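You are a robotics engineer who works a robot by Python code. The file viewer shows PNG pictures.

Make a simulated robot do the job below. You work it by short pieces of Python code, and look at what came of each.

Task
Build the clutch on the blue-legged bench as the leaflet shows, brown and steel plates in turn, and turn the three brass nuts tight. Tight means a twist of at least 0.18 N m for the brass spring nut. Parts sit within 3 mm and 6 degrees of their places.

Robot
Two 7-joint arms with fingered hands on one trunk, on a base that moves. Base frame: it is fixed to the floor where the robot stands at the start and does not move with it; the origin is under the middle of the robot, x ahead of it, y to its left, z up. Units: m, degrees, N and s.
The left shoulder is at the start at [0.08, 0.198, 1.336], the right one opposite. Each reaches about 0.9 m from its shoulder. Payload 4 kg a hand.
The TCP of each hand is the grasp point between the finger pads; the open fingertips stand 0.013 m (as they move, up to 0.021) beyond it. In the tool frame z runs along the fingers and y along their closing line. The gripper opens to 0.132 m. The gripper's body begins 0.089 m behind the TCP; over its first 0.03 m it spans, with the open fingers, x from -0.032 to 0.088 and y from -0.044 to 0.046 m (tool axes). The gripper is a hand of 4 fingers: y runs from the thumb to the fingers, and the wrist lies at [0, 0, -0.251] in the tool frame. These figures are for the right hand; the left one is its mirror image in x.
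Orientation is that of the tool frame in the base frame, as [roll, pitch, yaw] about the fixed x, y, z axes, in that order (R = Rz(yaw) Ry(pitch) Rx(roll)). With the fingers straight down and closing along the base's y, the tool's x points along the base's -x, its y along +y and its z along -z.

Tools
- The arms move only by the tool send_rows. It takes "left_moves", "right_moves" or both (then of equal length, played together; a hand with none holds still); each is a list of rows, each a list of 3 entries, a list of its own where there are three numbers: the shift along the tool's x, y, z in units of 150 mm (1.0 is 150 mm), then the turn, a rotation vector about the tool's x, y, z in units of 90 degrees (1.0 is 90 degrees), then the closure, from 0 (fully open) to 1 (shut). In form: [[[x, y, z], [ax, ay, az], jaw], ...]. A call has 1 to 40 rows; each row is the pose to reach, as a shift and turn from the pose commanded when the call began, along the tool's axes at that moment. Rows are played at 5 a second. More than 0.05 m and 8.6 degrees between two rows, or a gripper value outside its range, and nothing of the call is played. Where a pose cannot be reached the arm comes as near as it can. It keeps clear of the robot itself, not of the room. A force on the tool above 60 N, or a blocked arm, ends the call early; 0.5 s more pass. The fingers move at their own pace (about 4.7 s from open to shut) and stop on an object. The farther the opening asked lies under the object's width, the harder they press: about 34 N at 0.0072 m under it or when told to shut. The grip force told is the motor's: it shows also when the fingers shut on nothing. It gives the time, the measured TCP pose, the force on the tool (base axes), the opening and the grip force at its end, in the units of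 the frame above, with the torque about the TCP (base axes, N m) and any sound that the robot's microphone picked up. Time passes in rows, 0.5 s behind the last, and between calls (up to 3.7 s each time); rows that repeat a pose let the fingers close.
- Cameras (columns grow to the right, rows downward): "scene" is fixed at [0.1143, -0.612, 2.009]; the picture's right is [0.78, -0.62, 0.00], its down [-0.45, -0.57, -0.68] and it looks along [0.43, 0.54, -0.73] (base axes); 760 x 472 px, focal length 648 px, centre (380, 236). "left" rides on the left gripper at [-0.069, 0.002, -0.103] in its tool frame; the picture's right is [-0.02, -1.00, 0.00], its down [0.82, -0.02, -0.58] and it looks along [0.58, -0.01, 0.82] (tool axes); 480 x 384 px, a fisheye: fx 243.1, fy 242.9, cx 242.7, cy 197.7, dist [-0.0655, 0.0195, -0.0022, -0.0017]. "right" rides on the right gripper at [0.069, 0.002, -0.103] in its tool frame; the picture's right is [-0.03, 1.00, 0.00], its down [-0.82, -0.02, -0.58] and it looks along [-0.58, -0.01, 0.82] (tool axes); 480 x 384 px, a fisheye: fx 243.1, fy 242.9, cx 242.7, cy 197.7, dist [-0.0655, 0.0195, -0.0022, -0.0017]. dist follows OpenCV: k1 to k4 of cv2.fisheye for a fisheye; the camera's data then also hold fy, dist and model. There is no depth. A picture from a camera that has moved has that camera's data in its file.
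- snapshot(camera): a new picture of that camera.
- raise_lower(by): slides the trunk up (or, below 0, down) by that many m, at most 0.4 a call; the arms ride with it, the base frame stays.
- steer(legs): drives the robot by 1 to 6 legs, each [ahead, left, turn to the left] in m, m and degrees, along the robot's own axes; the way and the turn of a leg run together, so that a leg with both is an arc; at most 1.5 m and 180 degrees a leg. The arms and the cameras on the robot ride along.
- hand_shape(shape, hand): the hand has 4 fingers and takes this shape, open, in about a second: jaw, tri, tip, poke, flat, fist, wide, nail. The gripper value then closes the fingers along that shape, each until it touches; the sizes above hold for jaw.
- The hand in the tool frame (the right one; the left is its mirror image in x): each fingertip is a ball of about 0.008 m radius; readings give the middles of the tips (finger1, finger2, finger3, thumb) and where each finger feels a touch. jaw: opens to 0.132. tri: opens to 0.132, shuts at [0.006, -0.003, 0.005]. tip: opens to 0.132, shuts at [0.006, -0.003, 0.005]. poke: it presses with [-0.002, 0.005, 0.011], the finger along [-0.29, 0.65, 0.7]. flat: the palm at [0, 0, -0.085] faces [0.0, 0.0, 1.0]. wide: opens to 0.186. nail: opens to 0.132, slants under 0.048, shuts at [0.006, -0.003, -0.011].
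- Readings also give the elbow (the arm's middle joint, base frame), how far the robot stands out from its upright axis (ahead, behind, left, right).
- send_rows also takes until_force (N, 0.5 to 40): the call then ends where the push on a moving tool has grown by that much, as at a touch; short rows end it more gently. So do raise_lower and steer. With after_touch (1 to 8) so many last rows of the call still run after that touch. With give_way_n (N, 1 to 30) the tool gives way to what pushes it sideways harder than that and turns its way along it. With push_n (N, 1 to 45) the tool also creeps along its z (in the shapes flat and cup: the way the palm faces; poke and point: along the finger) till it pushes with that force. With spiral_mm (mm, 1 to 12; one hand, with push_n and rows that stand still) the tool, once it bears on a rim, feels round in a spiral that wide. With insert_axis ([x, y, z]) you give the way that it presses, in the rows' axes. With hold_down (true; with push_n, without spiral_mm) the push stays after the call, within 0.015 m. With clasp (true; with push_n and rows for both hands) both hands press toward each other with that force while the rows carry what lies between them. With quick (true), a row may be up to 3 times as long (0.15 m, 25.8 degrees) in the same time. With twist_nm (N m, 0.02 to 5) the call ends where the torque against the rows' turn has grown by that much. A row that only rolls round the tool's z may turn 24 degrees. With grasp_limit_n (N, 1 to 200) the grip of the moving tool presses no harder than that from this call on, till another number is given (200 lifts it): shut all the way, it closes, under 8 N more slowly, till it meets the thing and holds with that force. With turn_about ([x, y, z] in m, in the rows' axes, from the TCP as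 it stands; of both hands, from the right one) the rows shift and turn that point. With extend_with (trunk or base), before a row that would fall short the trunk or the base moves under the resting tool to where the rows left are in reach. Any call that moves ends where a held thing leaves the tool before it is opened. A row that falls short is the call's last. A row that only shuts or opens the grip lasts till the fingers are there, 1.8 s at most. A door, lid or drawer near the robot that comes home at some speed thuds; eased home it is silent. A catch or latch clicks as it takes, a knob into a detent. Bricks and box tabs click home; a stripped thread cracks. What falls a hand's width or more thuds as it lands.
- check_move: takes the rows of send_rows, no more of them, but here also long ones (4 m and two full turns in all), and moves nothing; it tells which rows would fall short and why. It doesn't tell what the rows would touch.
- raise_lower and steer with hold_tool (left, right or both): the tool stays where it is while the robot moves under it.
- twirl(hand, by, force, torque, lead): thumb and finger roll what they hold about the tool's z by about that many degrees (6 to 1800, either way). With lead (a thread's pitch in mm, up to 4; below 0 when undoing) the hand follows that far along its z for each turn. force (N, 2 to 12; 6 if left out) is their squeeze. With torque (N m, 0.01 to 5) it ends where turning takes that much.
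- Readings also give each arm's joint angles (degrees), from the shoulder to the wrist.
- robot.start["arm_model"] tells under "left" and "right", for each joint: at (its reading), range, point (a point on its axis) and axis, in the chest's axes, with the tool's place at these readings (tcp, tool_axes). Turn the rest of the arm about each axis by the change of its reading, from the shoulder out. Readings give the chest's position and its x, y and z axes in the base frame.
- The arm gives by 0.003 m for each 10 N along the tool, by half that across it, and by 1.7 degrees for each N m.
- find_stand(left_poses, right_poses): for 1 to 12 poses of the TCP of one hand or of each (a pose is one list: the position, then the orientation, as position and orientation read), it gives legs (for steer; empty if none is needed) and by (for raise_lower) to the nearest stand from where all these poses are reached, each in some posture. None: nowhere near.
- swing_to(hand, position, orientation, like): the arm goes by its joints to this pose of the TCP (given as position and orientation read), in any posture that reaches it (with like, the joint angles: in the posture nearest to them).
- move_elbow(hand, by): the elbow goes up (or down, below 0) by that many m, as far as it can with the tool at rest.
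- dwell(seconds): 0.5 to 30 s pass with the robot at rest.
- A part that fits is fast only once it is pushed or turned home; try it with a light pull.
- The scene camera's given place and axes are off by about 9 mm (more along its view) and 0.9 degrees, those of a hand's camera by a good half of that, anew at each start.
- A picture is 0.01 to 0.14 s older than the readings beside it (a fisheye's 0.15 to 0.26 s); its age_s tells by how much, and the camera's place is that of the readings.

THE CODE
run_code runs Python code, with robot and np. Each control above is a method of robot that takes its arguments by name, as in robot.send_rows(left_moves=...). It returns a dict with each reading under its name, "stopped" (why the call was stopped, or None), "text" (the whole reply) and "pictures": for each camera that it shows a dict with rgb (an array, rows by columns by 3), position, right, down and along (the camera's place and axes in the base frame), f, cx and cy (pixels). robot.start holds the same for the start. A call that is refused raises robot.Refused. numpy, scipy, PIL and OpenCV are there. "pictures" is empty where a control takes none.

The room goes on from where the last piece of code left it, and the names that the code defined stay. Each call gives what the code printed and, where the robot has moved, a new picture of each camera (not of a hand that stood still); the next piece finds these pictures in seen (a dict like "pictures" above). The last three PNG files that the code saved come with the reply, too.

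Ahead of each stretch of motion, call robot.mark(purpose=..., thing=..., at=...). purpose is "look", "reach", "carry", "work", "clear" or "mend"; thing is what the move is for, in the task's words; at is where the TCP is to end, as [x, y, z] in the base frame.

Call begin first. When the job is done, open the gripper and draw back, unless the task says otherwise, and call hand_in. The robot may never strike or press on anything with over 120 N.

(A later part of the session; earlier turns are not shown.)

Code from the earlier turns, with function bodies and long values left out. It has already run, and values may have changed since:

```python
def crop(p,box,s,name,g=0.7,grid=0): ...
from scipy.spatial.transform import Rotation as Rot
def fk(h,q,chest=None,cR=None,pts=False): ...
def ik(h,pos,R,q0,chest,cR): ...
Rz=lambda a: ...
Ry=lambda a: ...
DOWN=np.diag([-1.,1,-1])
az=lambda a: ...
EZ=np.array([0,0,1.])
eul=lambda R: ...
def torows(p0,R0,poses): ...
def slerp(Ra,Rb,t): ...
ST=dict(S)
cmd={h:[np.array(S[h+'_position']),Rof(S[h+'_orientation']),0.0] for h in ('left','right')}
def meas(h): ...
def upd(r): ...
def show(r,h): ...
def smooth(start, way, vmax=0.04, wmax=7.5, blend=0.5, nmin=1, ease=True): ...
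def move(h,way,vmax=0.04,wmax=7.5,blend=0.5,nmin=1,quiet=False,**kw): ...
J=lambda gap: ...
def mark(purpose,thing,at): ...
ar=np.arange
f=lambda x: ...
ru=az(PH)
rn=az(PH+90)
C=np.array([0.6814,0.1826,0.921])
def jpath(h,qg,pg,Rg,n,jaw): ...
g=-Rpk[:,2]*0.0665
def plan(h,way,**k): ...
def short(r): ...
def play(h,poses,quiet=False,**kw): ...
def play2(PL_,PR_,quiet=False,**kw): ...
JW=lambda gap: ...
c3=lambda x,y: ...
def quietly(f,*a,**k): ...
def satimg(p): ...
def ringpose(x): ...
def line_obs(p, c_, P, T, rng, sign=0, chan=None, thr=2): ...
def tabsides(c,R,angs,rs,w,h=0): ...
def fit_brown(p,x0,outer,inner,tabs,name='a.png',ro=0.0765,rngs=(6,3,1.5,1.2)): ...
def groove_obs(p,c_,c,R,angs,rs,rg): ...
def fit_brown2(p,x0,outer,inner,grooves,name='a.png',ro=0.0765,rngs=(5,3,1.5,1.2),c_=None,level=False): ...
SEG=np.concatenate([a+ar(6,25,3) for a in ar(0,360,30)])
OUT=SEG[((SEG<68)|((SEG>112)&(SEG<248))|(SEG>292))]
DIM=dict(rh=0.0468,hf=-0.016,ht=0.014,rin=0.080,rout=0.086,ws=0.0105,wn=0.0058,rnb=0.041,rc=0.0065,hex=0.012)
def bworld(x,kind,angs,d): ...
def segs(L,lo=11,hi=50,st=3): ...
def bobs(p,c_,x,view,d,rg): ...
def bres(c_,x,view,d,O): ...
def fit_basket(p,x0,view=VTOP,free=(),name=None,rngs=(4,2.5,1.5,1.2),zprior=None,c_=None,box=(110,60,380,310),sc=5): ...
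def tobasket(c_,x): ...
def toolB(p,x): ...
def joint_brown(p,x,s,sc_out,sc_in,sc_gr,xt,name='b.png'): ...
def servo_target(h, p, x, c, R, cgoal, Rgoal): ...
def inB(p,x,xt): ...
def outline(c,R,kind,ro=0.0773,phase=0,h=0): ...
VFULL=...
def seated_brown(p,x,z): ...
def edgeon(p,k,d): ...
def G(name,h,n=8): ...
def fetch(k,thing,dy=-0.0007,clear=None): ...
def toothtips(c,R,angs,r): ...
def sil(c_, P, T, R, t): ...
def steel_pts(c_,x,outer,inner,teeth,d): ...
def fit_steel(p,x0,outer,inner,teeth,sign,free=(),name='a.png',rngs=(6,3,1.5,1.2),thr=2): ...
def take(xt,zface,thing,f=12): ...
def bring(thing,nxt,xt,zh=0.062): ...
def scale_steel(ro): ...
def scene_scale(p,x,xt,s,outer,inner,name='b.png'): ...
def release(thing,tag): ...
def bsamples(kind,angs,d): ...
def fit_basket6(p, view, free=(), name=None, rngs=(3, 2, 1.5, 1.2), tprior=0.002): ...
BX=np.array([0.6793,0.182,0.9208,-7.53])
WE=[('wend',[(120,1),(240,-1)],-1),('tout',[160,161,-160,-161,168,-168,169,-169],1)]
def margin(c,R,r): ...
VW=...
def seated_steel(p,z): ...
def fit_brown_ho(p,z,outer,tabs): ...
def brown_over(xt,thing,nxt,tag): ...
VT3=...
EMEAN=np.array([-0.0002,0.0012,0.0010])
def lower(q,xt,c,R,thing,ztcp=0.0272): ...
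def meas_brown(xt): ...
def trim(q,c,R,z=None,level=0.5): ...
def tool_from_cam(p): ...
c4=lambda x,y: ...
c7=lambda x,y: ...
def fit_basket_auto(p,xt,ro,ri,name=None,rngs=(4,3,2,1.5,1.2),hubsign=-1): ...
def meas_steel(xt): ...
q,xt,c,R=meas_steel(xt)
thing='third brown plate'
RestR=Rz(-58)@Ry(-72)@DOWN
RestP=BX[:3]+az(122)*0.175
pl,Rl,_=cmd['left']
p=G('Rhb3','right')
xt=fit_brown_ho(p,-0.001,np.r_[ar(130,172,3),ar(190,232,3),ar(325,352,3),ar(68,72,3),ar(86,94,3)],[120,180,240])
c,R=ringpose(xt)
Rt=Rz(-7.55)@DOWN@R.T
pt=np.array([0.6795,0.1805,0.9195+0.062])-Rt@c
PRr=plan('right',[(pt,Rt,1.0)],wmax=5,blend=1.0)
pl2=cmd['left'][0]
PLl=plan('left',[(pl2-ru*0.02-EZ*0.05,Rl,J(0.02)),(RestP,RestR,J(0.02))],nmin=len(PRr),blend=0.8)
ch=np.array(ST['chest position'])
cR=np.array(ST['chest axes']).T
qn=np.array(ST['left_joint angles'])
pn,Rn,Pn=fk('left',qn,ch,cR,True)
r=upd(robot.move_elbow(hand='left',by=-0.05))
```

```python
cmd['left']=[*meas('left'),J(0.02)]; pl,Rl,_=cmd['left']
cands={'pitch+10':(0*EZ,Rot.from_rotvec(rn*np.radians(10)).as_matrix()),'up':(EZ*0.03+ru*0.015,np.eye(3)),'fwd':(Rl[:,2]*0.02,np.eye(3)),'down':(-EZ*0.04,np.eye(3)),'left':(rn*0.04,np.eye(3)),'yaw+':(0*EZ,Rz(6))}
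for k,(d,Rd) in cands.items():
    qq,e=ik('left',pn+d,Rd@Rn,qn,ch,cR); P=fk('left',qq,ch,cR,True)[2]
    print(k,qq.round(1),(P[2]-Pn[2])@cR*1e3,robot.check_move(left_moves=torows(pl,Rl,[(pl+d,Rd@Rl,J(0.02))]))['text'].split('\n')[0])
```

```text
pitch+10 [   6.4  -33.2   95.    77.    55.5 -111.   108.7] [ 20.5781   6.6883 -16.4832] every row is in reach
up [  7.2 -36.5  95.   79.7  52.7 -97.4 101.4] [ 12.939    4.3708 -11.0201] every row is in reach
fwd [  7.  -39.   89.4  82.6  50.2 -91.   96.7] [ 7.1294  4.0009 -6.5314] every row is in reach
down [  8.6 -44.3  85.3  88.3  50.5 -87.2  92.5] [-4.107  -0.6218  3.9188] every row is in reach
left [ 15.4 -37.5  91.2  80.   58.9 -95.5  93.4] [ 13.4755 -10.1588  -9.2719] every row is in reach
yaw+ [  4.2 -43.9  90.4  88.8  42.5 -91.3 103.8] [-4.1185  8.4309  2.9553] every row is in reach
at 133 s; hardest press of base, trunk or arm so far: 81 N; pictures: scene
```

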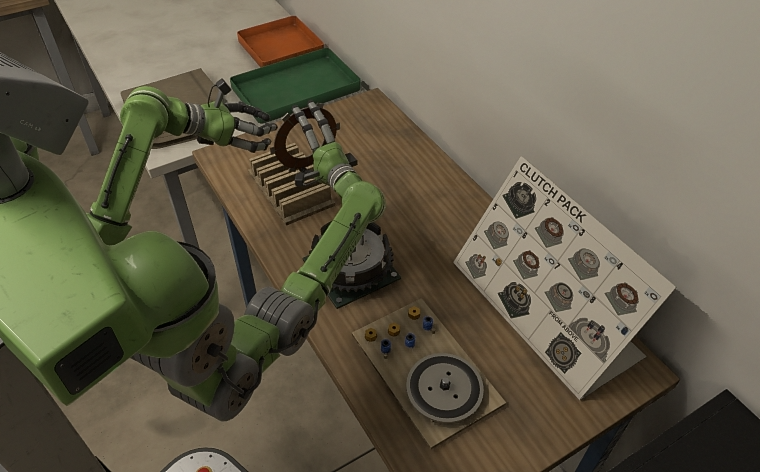

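```python
Rd=Rot.from_rotvec(rn*np.radians(8)).as_matrix()
r=play('left',[(pl+EZ*0.003,slerp(Rl,Rd@Rl,0.5),J(0.02)),(pl+EZ*0.006,Rd@Rl,J(0.02))])
if not r['stopped']:
    r=upd(robot.move_elbow(hand='left',by=-0.06)); show(r,'left')
```

```text
time_s: 133.7
left_position: [0.6106, 0.3801, 1.1785]
left_orientation: [179.0, 52.4, 171.6]
left_ft_force: [-0.2, -0.8, 0.3]
left_ft_torque: [-0.01, -0.03, -0.03]
left_finger_gap: 0.021
left_gripper_force: 0.1
left_fingertips: [[-0.0178, 0.0181, 0.0048], [0.0177, 0.0168, 0.0053], [0.0181, -0.018, 0.0047], [-0.018, -0.0169, 0.0046]]
left_joint angles: [7.0, -34.3, 94.4, 79.0, 55.3, -108.8, 107.4]
left joints allow a turn about the tool's z of: [320.0, -60.0]
the left upper arm leant on something, up to 10 N
chest position: [0.0951, 0.0993, 1.318]
hardest press of base, trunk or arm so far: 81 N
stops so far: 2
stopped None err mm [-1.1  0.4  0.8] deg [-0.0415  0.0082 -0.031 ]
time_s: 134.8
left_position: [0.6105, 0.3802, 1.1785]
left_orientation: [179.0, 52.4, 171.6]
left_ft_force: [0.3, -0.6, 0.1]
left_ft_torque: [-0.05, 0.02, 0.0]
left_finger_gap: 0.021
left_gripper_force: 0.1
left_fingertips: [[-0.0178, 0.0181, 0.0048], [0.0177, 0.0168, 0.0053], [0.0181, -0.018, 0.0047], [-0.018, -0.0169, 0.0046]]
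left_joint angles: [7.0, -31.3, 91.5, 80.9, 56.6, -111.4, 109.4]
chest position: [0.0944, 0.0992, 1.3137]
hardest press of base, trunk or arm so far: 81 N
stops so far: 2
at 135 s; hardest press of base, trunk or arm so far: 81 N; pictures: scene, left
```

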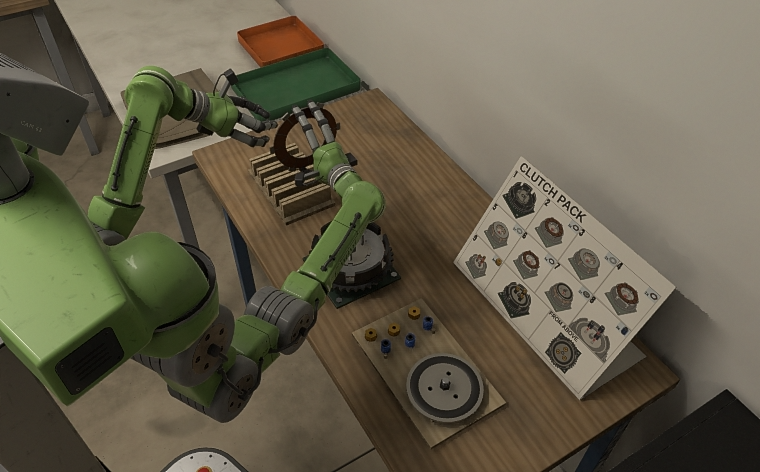

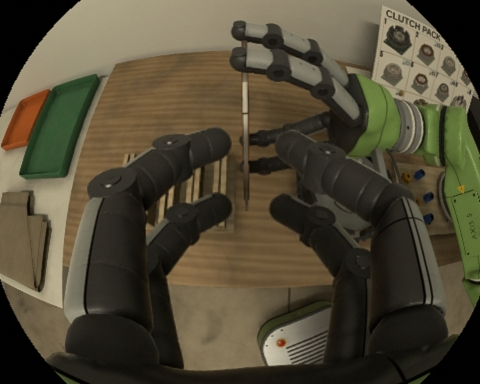

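```python
_play=play
def play(h,poses,quiet=False,**kw):
    r=_play(h,poses,quiet,**kw)
    if 'leant' in r['text'] or (r['stopped'] and not any(k in kw for k in('until_force','twist_nm','spiral_mm'))): print(r['text']); raise RuntimeError('unexpected stop')
    return r
cmd['right']=[*meas('right'),1.0]
p=G('Rhb3','right'); xt=fit_brown_ho(p,-0.001,np.r_[ar(130,172,3),ar(190,232,3),ar(325,352,3),ar(68,72,3),ar(86,94,3),ar(8,25,3)],[0,120,180,240])
c,R=ringpose(xt); Rt=Rz(-7.55)@DOWN@R.T; pt=np.array([0.6795,0.181,0.9195+0.062])-Rt@c
mark('carry',thing,[C[0],C[1],0.948])
r=move('right',[(pt,Rt,1.0)],wmax=5,blend=1.0)
p=G('Rob3','right',12); L28=G('L28','left')
xt=fit_brown2(p,xt[:6],OUT,SEG,ar(0,360,30),ro=0.0773,name='b.png')
q=fit_basket6(p,VT3,name='a.png',rngs=(5,4,3,2,1.2)); c,R=inB(q,BX,xt)
```

```text
face centre mm [ 1.5232  0.4953 -0.8782] rot deg [0.0988 0.2489 0.2399] ri,w [50.3554  8.907 ] rms 0.18101468512457505
time_s: 139.5
right_position: [0.6822, 0.1799, 0.9784]
right_orientation: [179.8, 0.3, 172.7]
right_ft_force: [-0.9, 0.3, 0.1]
right_ft_torque: [0.01, 0.01, -0.02]
right_finger_gap: 0.1476
right_gripper_force: 14.3
right_fingertips: [[0.018, 0.0807, 0.0008], [-0.0187, 0.0814, 0.0015], [-0.0185, -0.0802, 0.0012], [0.0179, -0.0806, 0.0012]]
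right_touch: [[0.0173, 0.0753, -0.0015], [-0.0184, 0.0755, -0.0023], [-0.0181, -0.0737, -0.0014], [0.017, -0.075, -0.0021]]
right_joint angles: [-17.0, 20.5, 67.0, 17.8, 48.5, -132.5, -5.1]
right joints allow a turn about the tool's z of: [180.0, -190.0]
chest position: [0.0944, 0.0991, 1.3137]
hardest press of base, trunk or arm so far: 81 N
stops so far: 2
stopped None err mm [ 1.2482 -0.416  -2.2275] deg [ 0.0939 -0.0636  0.0108]
face centre mm [ 1.6886  0.6359 -1.4651] rot deg [0.1611 0.4462 0.24  ] ri [50.7048] rms 0.2694660815420539
tool corr [-1.4155  2.6248  1.4826] [ 0.5356 -0.0215  0.1262] {} rms 0.38 124 | vs cmd [-0.1673  2.2088 -0.7449] [ 0.6296 -0.085   0.1367]
in basket [-0.296   1.3214 60.5483] [0.5719 0.1953 0.1177] tcp [ 1.4029  0.7148 59.0826]
at 140 s; hardest press of base, trunk or arm so far: 81 N; pictures: scene, right, b.png, a.png
```

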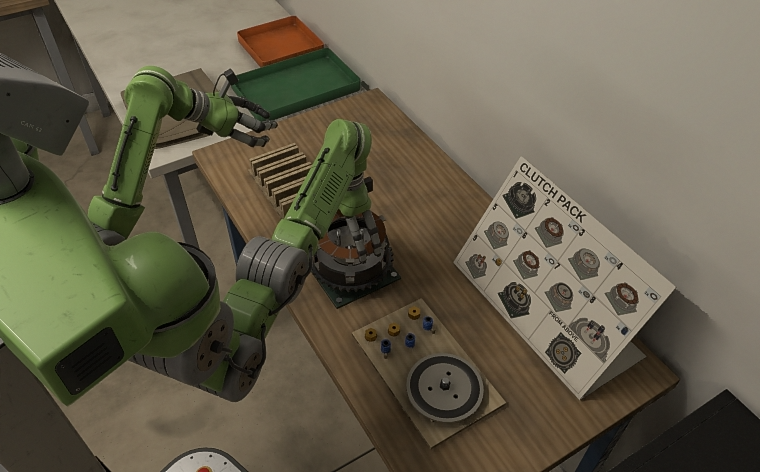

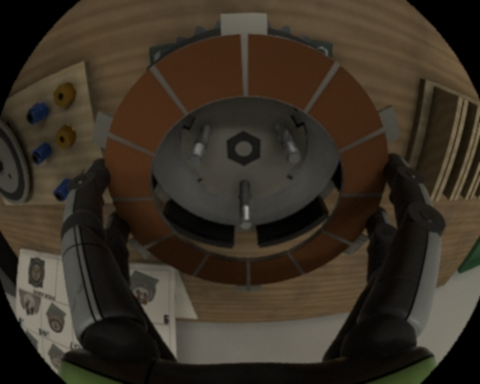

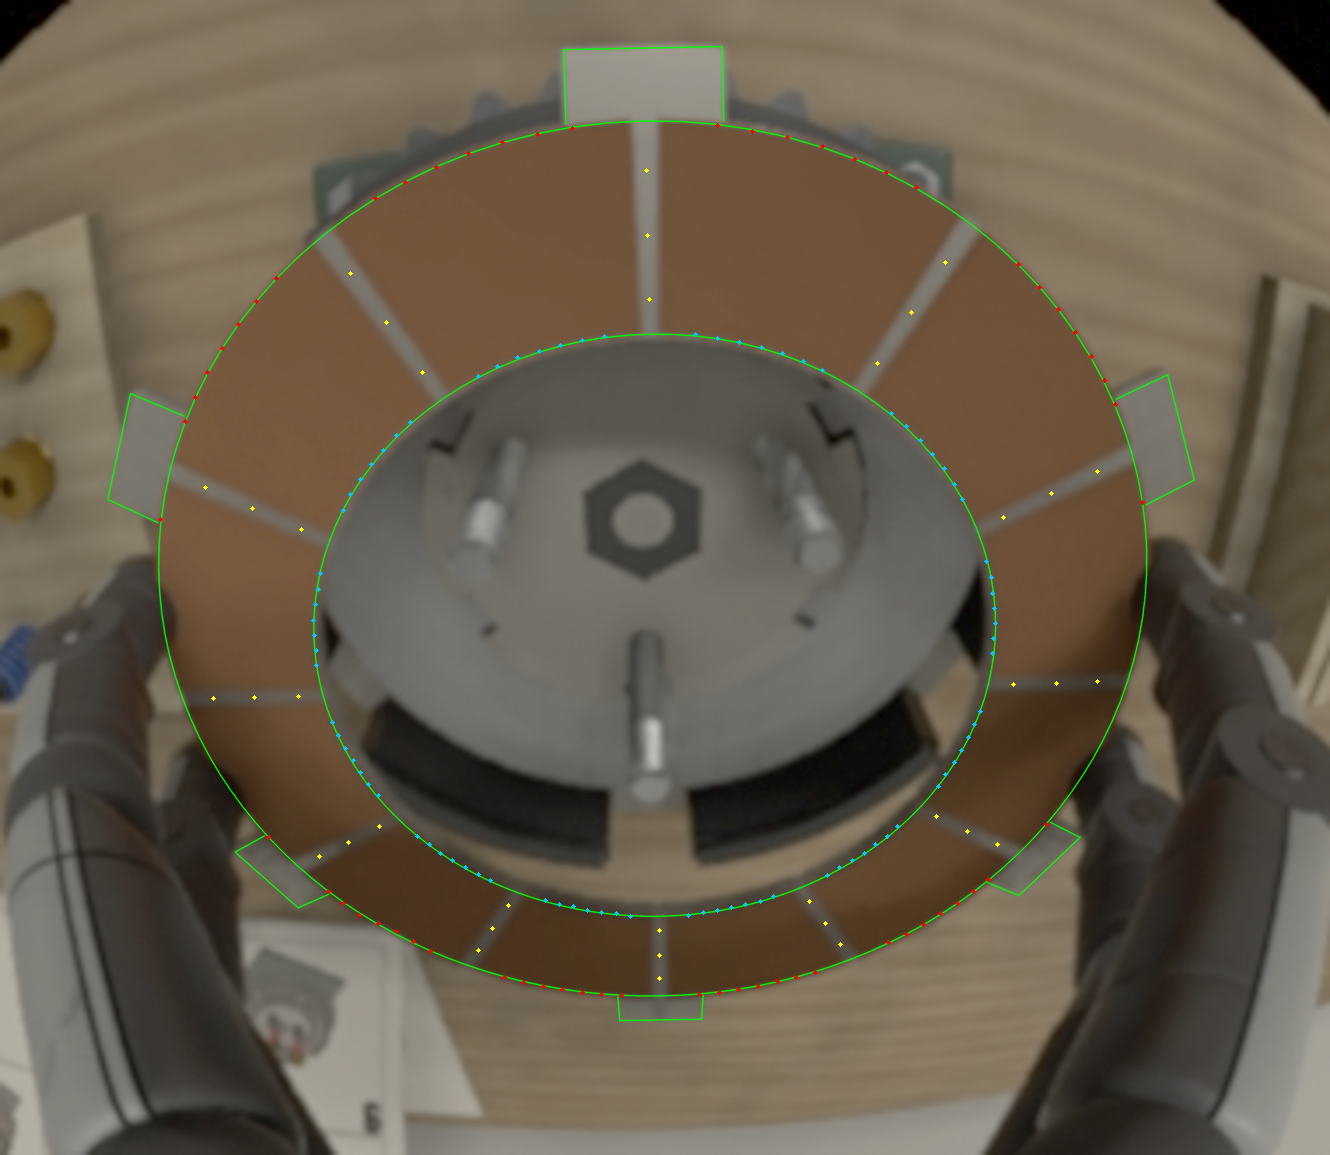

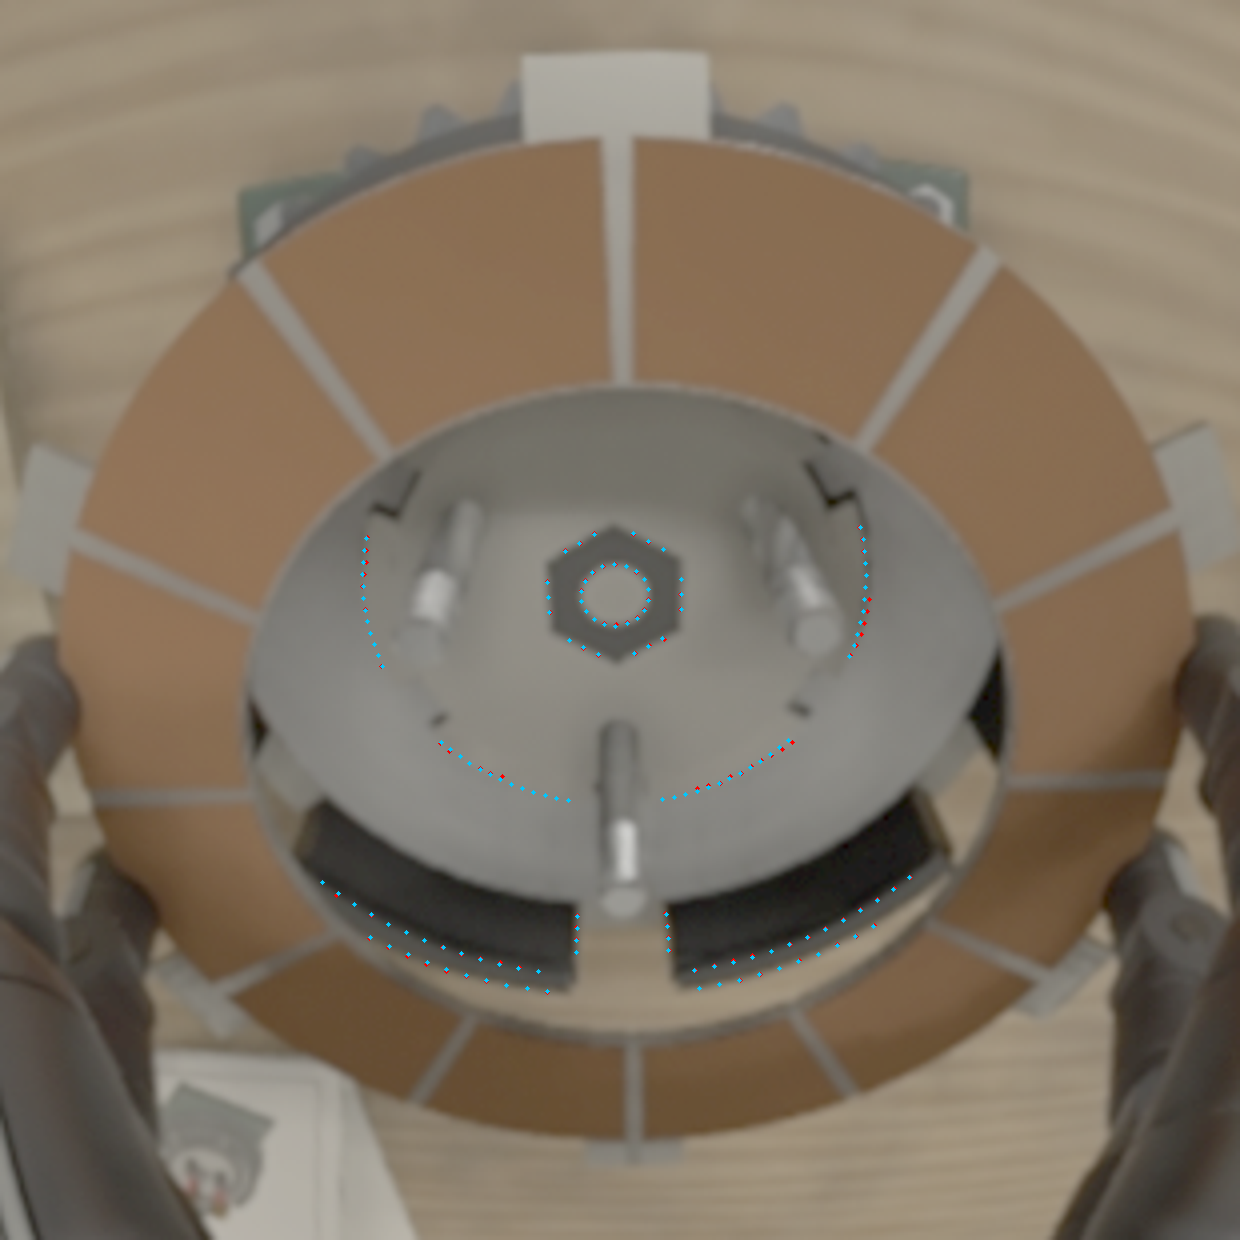

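```python
print(cmd['right'], c, eul(R) if True else '')
```

```text
[array([0.681 , 0.1803, 0.9806]), array([[-0.9919,  0.1272,  0.0045],
       [ 0.1272,  0.9919,  0.0012],
       [-0.0043,  0.0017, -1.    ]]), 1.0] [-0.0003  0.0013  0.0605] [ 179.4279   -0.1947 -179.8813]
at 140 s; hardest press of base, trunk or arm so far: 81 N; pictures: none, as the robot has not moved
```

```python
r=lower(q,xt,c,R,thing,ztcp=0.028); show(r,'right')
q,xt,c,R=meas_brown(xt)
```

```text
time_s: 141.4
right_position: [0.681, 0.1793, 0.9473]
right_orientation: [-179.8, 0.6, 172.7]
right_ft_force: [-0.4, 0.2, 0.0]
right_ft_torque: [0.0, 0.01, 0.0]
right_finger_gap: 0.1476
right_gripper_force: 14.1
right_fingertips: [[0.018, 0.0807, 0.0008], [-0.0187, 0.0814, 0.0015], [-0.0185, -0.0802, 0.0012], [0.0179, -0.0806, 0.0012]]
right_touch: [[0.0186, 0.0749, -0.0027], [-0.0176, 0.0746, -0.0019], [-0.0184, -0.0746, -0.0012], [0.0169, -0.0752, -0.0019]]
right_joint angles: [-17.1, 19.0, 63.2, 20.4, 44.9, -127.7, -8.3]
right joints allow a turn about the tool's z of: [180.0, -190.0]
chest position: [0.0944, 0.0992, 1.3137]
hardest press of base, trunk or arm so far: 81 N
stops so far: 2
face centre mm [ 1.6308  0.6276 -1.3609] rot deg [0.1703 0.4121 0.2478] ri [50.7468] rms 0.3436302008833245
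tool corr [ 1.4011 -0.4071 -0.3058] [ 0.0671 -0.5147  0.0235] {} rms 0.35 116 | vs cmd [ 1.3611 -0.2187 -1.7064] [ 0.3182 -0.706   0.1494]
in basket [ 1.8221 -2.0519 27.5228] [-0.2354 -0.691   0.0012] tcp [ 3.4815 -2.6739 26.1942]
margin 0.0027459496479762683
at 141 s; hardest press of base, trunk or arm so far: 81 N; pictures: scene, right, a.png
```

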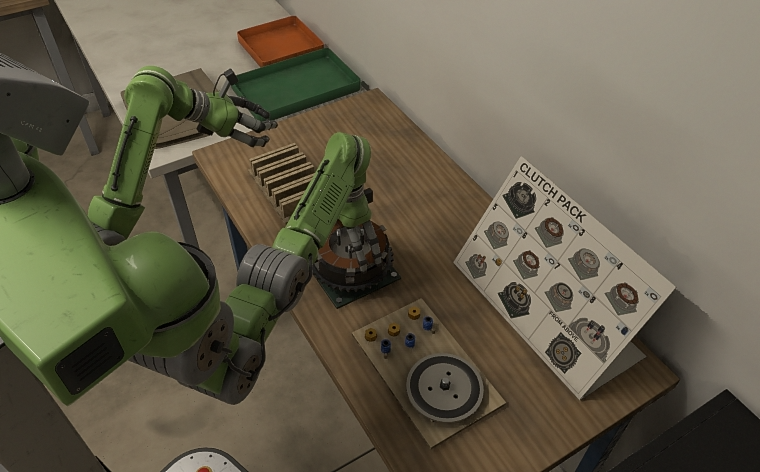

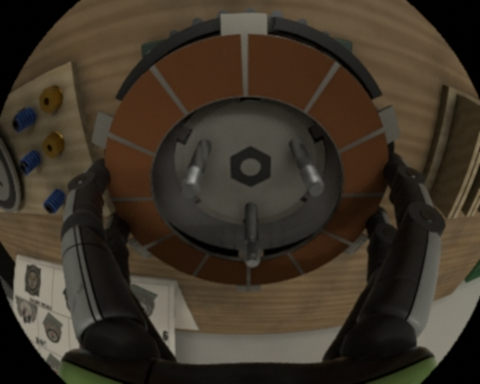

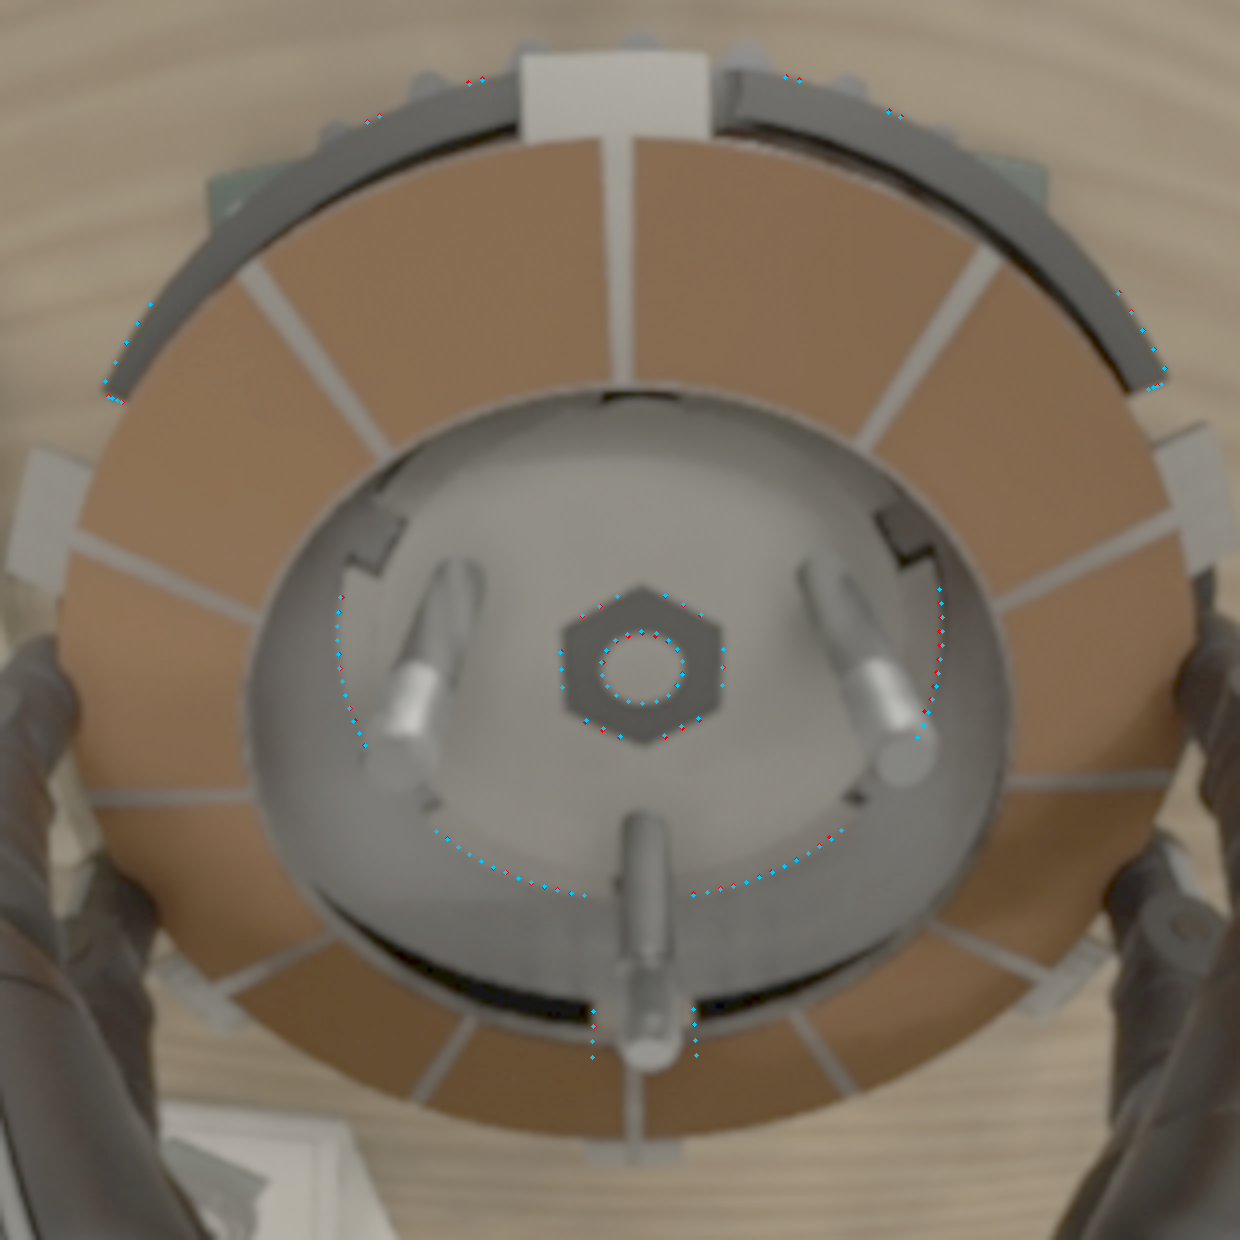

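```python
r=trim(q,c,R)
q,xt,c,R=meas_brown(xt)
```

```text
trim [-1.5393  2.2807 -0.0049]
face centre mm [ 1.6586  0.6308 -1.3943] rot deg [0.1677 0.4132 0.2439] ri [50.7244] rms 0.3202154980074898
tool corr [ 1.4714 -0.0618  0.3598] [ 0.0504 -0.4708  0.0215] {} rms 0.36 115 | vs cmd [ 1.4707 -0.0542 -1.5359] [ 0.2896 -0.6051  0.1511]
in basket [ 0.0664  0.1862 27.735 ] [-0.157  -0.248   0.0059] tcp [ 1.7438 -0.437  26.3598]
margin 0.0002062082956418298
at 142 s; hardest press of base, trunk or arm so far: 81 N; pictures: scene, a.png
```

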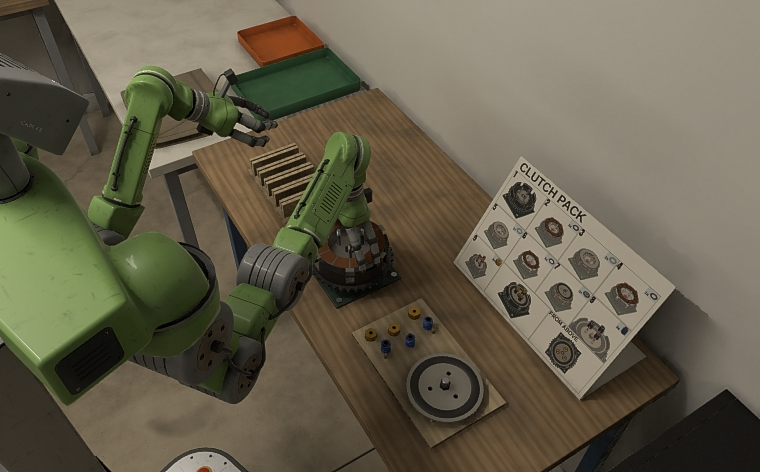

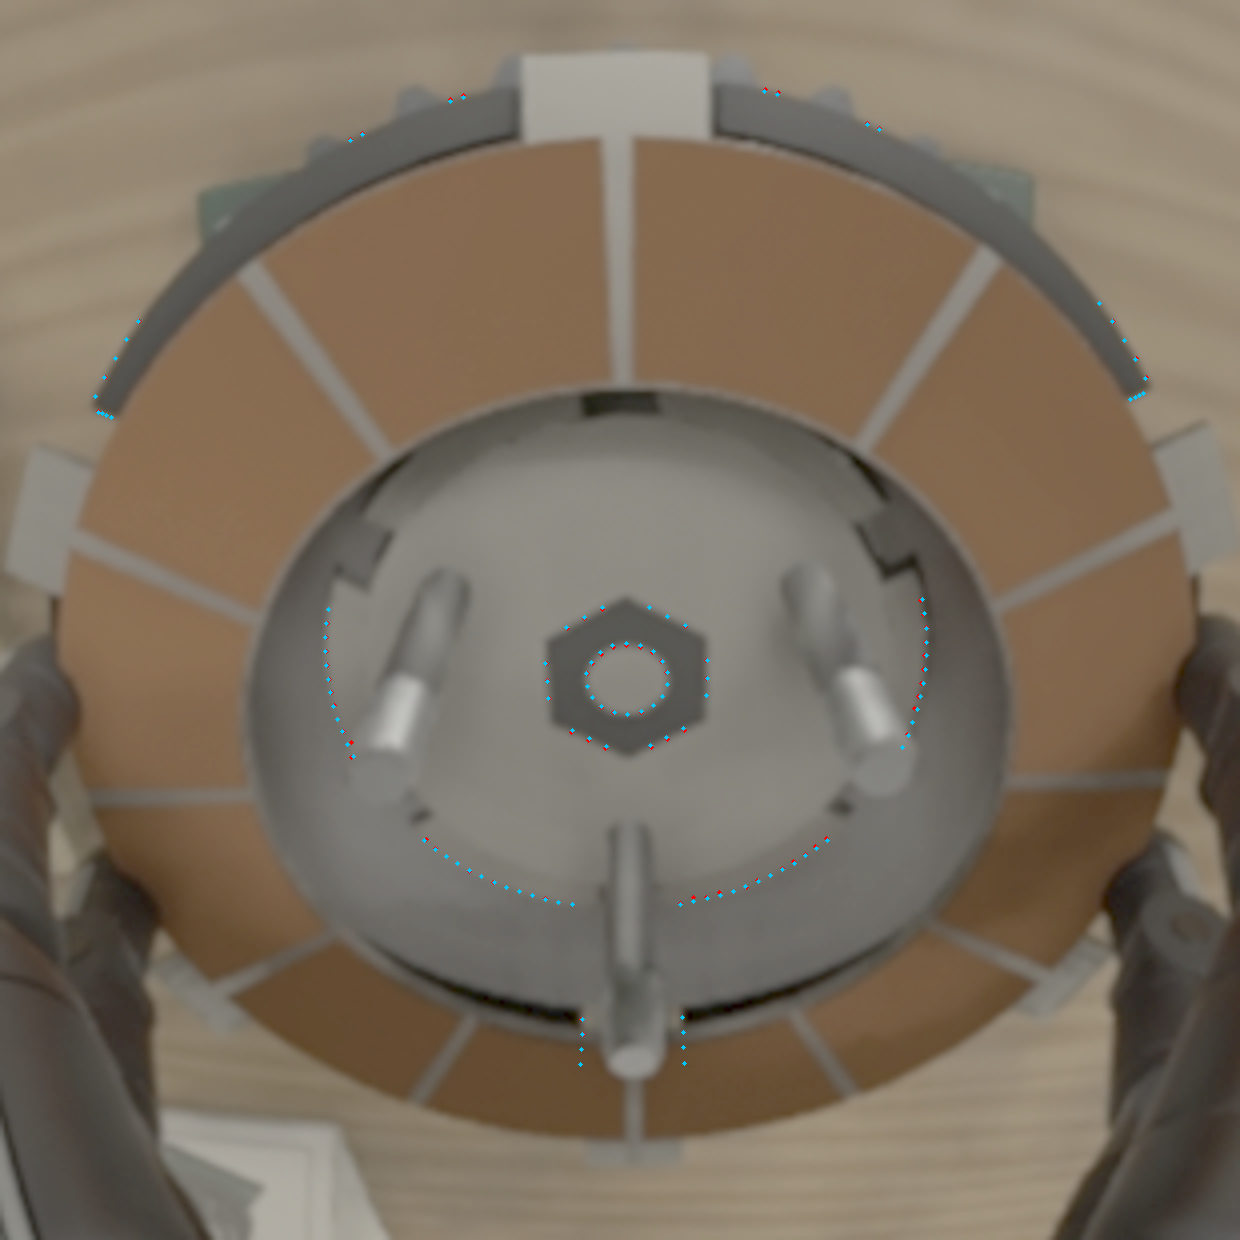

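```python
a,b,s=release(thing,'b3')
print(seated_brown(fit_basket6(a,VFULL+WE),BX,0))
```

```text
time_s: 143.4
right_position: [0.6797, 0.1815, 0.9473]
right_orientation: [-180.0, 0.2, 172.7]
right_ft_force: [0.5, -0.3, 0.2]
right_mean force: [0.19, -0.14, -0.51]
right_ft_torque: [0.02, 0.0, 0.0]
right_finger_gap: 0.1655
right_gripper_force: 0.0
right_fingertips: [[0.0175, 0.0909, -0.0055], [-0.0185, 0.0909, -0.006], [-0.0184, -0.0895, -0.0059], [0.0192, -0.0907, -0.006]]
right_joint angles: [-17.1, 19.4, 63.2, 19.9, 45.5, -127.9, -8.0]
right joints allow a turn about the tool's z of: [180.0, -190.0]
chest position: [0.0943, 0.0992, 1.3137]
hardest press of base, trunk or arm so far: 81 N
stops so far: 2
stopped None err mm [ 0.1993  0.1076 -1.3957] deg [ 0.3389 -0.1471  0.129 ]
tool corr [ 0.7987 -0.2462 -0.3108] [ 0.0991 -0.2197  0.0418] {} rms 0.21 267 | vs cmd [ 0.998  -0.1386 -1.7065] [ 0.4378 -0.3668  0.1713]
face centre mm [ 1.5142  1.1968 25.6087] rot deg [-0.4215 -1.0119 -0.0297] ri [50.9024] rms 0.5123974088924471
in basket [-0.0528  0.6642  0.5731] [ 0.5507 -1.4161  0.3016] tcp [ 1.2862 -0.5827 26.1892]
(array([-0.0001,  0.0007,  0.0006]), array([[-0.9997, -0.0054,  0.0247],
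       [-0.0051,  0.9999,  0.0097],
       [-0.0247,  0.0095, -0.9996]]))
at 143 s; hardest press of base, trunk or arm so far: 81 N; pictures: scene, right, a.png, c.png, b.png
```

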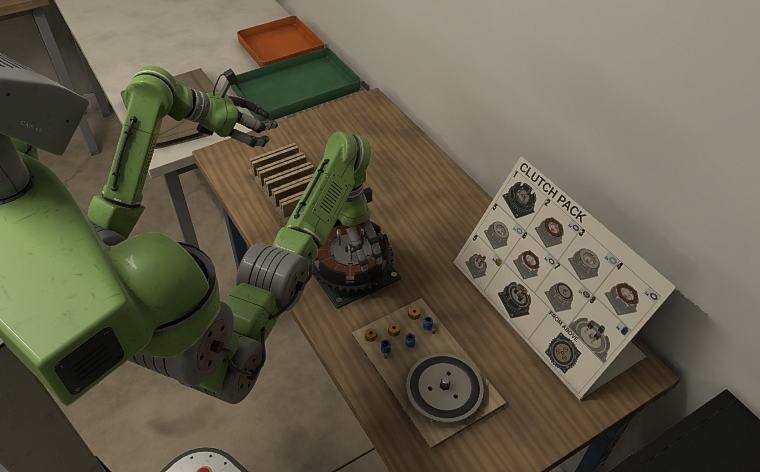

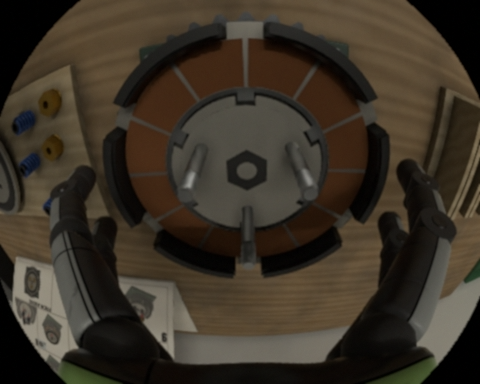

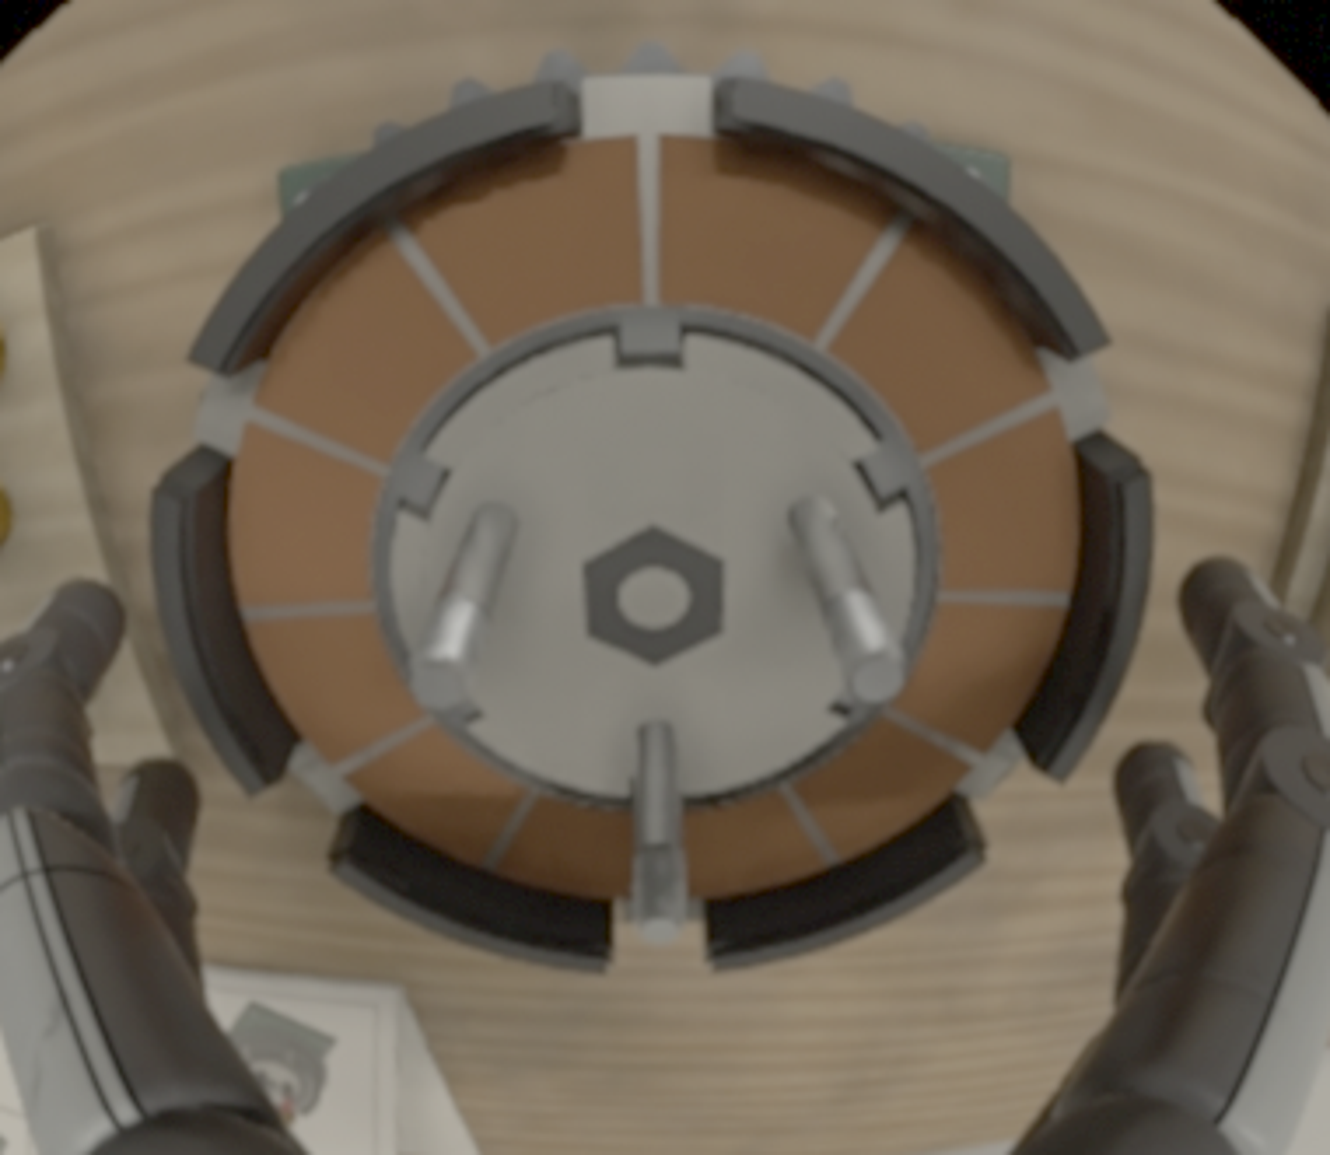

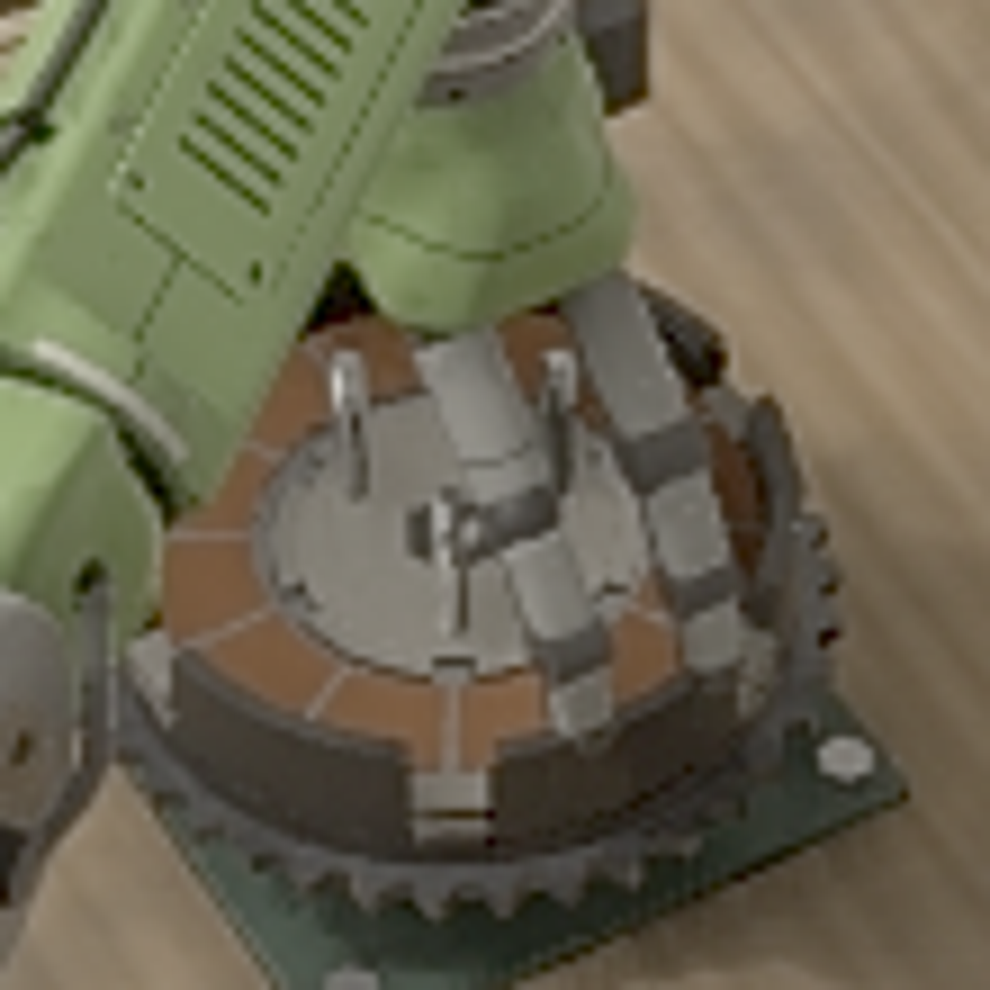

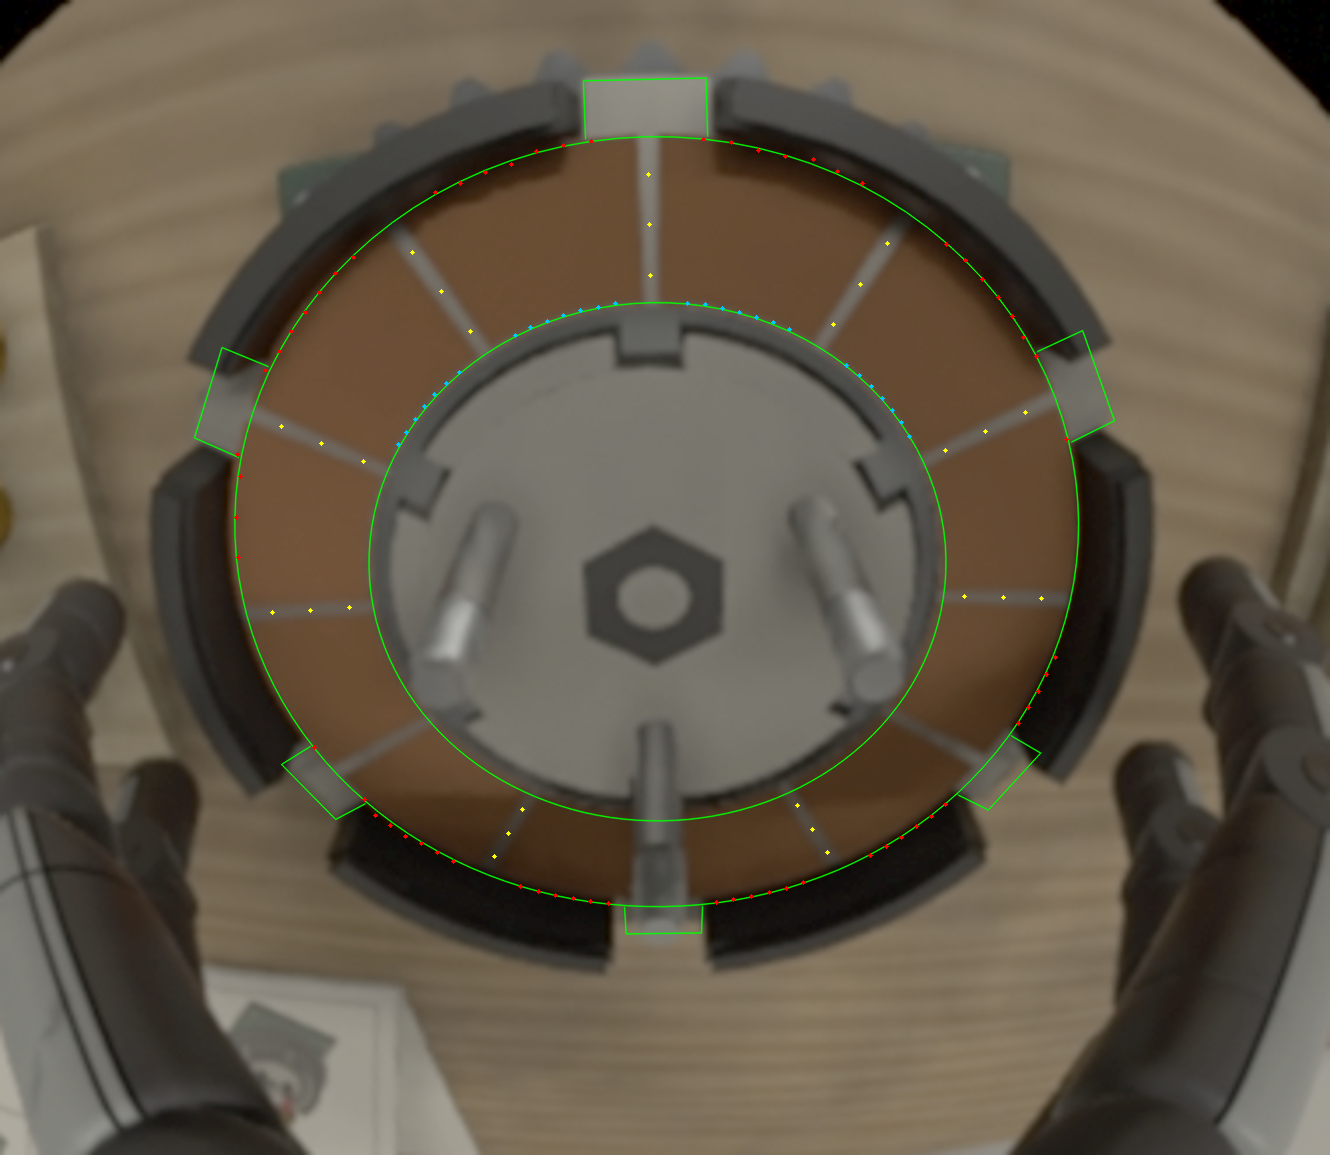

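```python
print(DIM, VW, EMEAN)
crop(s,(340,290,520,455),7,'a.png',0.6)
crop(s,(450,150,685,405),5.5,'b.png',0.7)
```

```text
{'rh': 0.046, 'hf': -0.016, 'ht': 0.016, 'rin': 0.08, 'rout': 0.0859, 'ws': 0.0101, 'wn': 0.00525, 'rnb': 0.0405, 'rc': 0.00607, 'hex': 0.01197, 'we': 0.0116} [('cen', array([  0,  20,  40,  60,  80, 100, 120, 140, 160, 180, 200, 220, 240, 260, 280, 300, 320, 340]), -1), ('hex', array([ 30,  90, 150, 210, 270, 330]), 1), ('tout', array([ 129,  131,  133,  135,  137, -129, -131, -133, -135, -137, -109, -106, -103, -100,  -97,  -94,  -91,  -88,  -85,  -82,  -79,  -76,  -73,
        -49,  -46,  -43,  -40,  -37,  -34,  -31,  -28,  -25,  -22,  -19,  -16,  -13,   11,   14,   17,   20,   23,   26,   29,   32,   35,   38,
         41,   44,   47,   71,   74,   77,   80,   83,   86,   89,   92,   95,   98,  101,  104,  107]), 1), ('tin', array([-109, -106, -103, -100,  -97,  -94,  -91,  -88,  -85,  -82,  -79,  -76,  -73,  -49,  -46,  -43,  -40,  -37,  -34,  -31,  -28,  -25,  -22,
        -19,  -16,  -13,   11,   14,   17,   20,   23,   26,   29,   32,   35,   38,   41,   44,   47,   71,   74,   77,   80,   83,   86,   89,
         92,   95,   98,  101,  104,  107]), 1), ('slot', [0], -1), ('wend', [(120, 1), (240, -1)], -1), ('tout', [160, 161, -160, -161, 168, -168, 169, -169], 1)] [-0.0002  0.0012  0.001 ]
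at 143 s; hardest press of base, trunk or arm so far: 81 N; pictures: a.png, b.png
```

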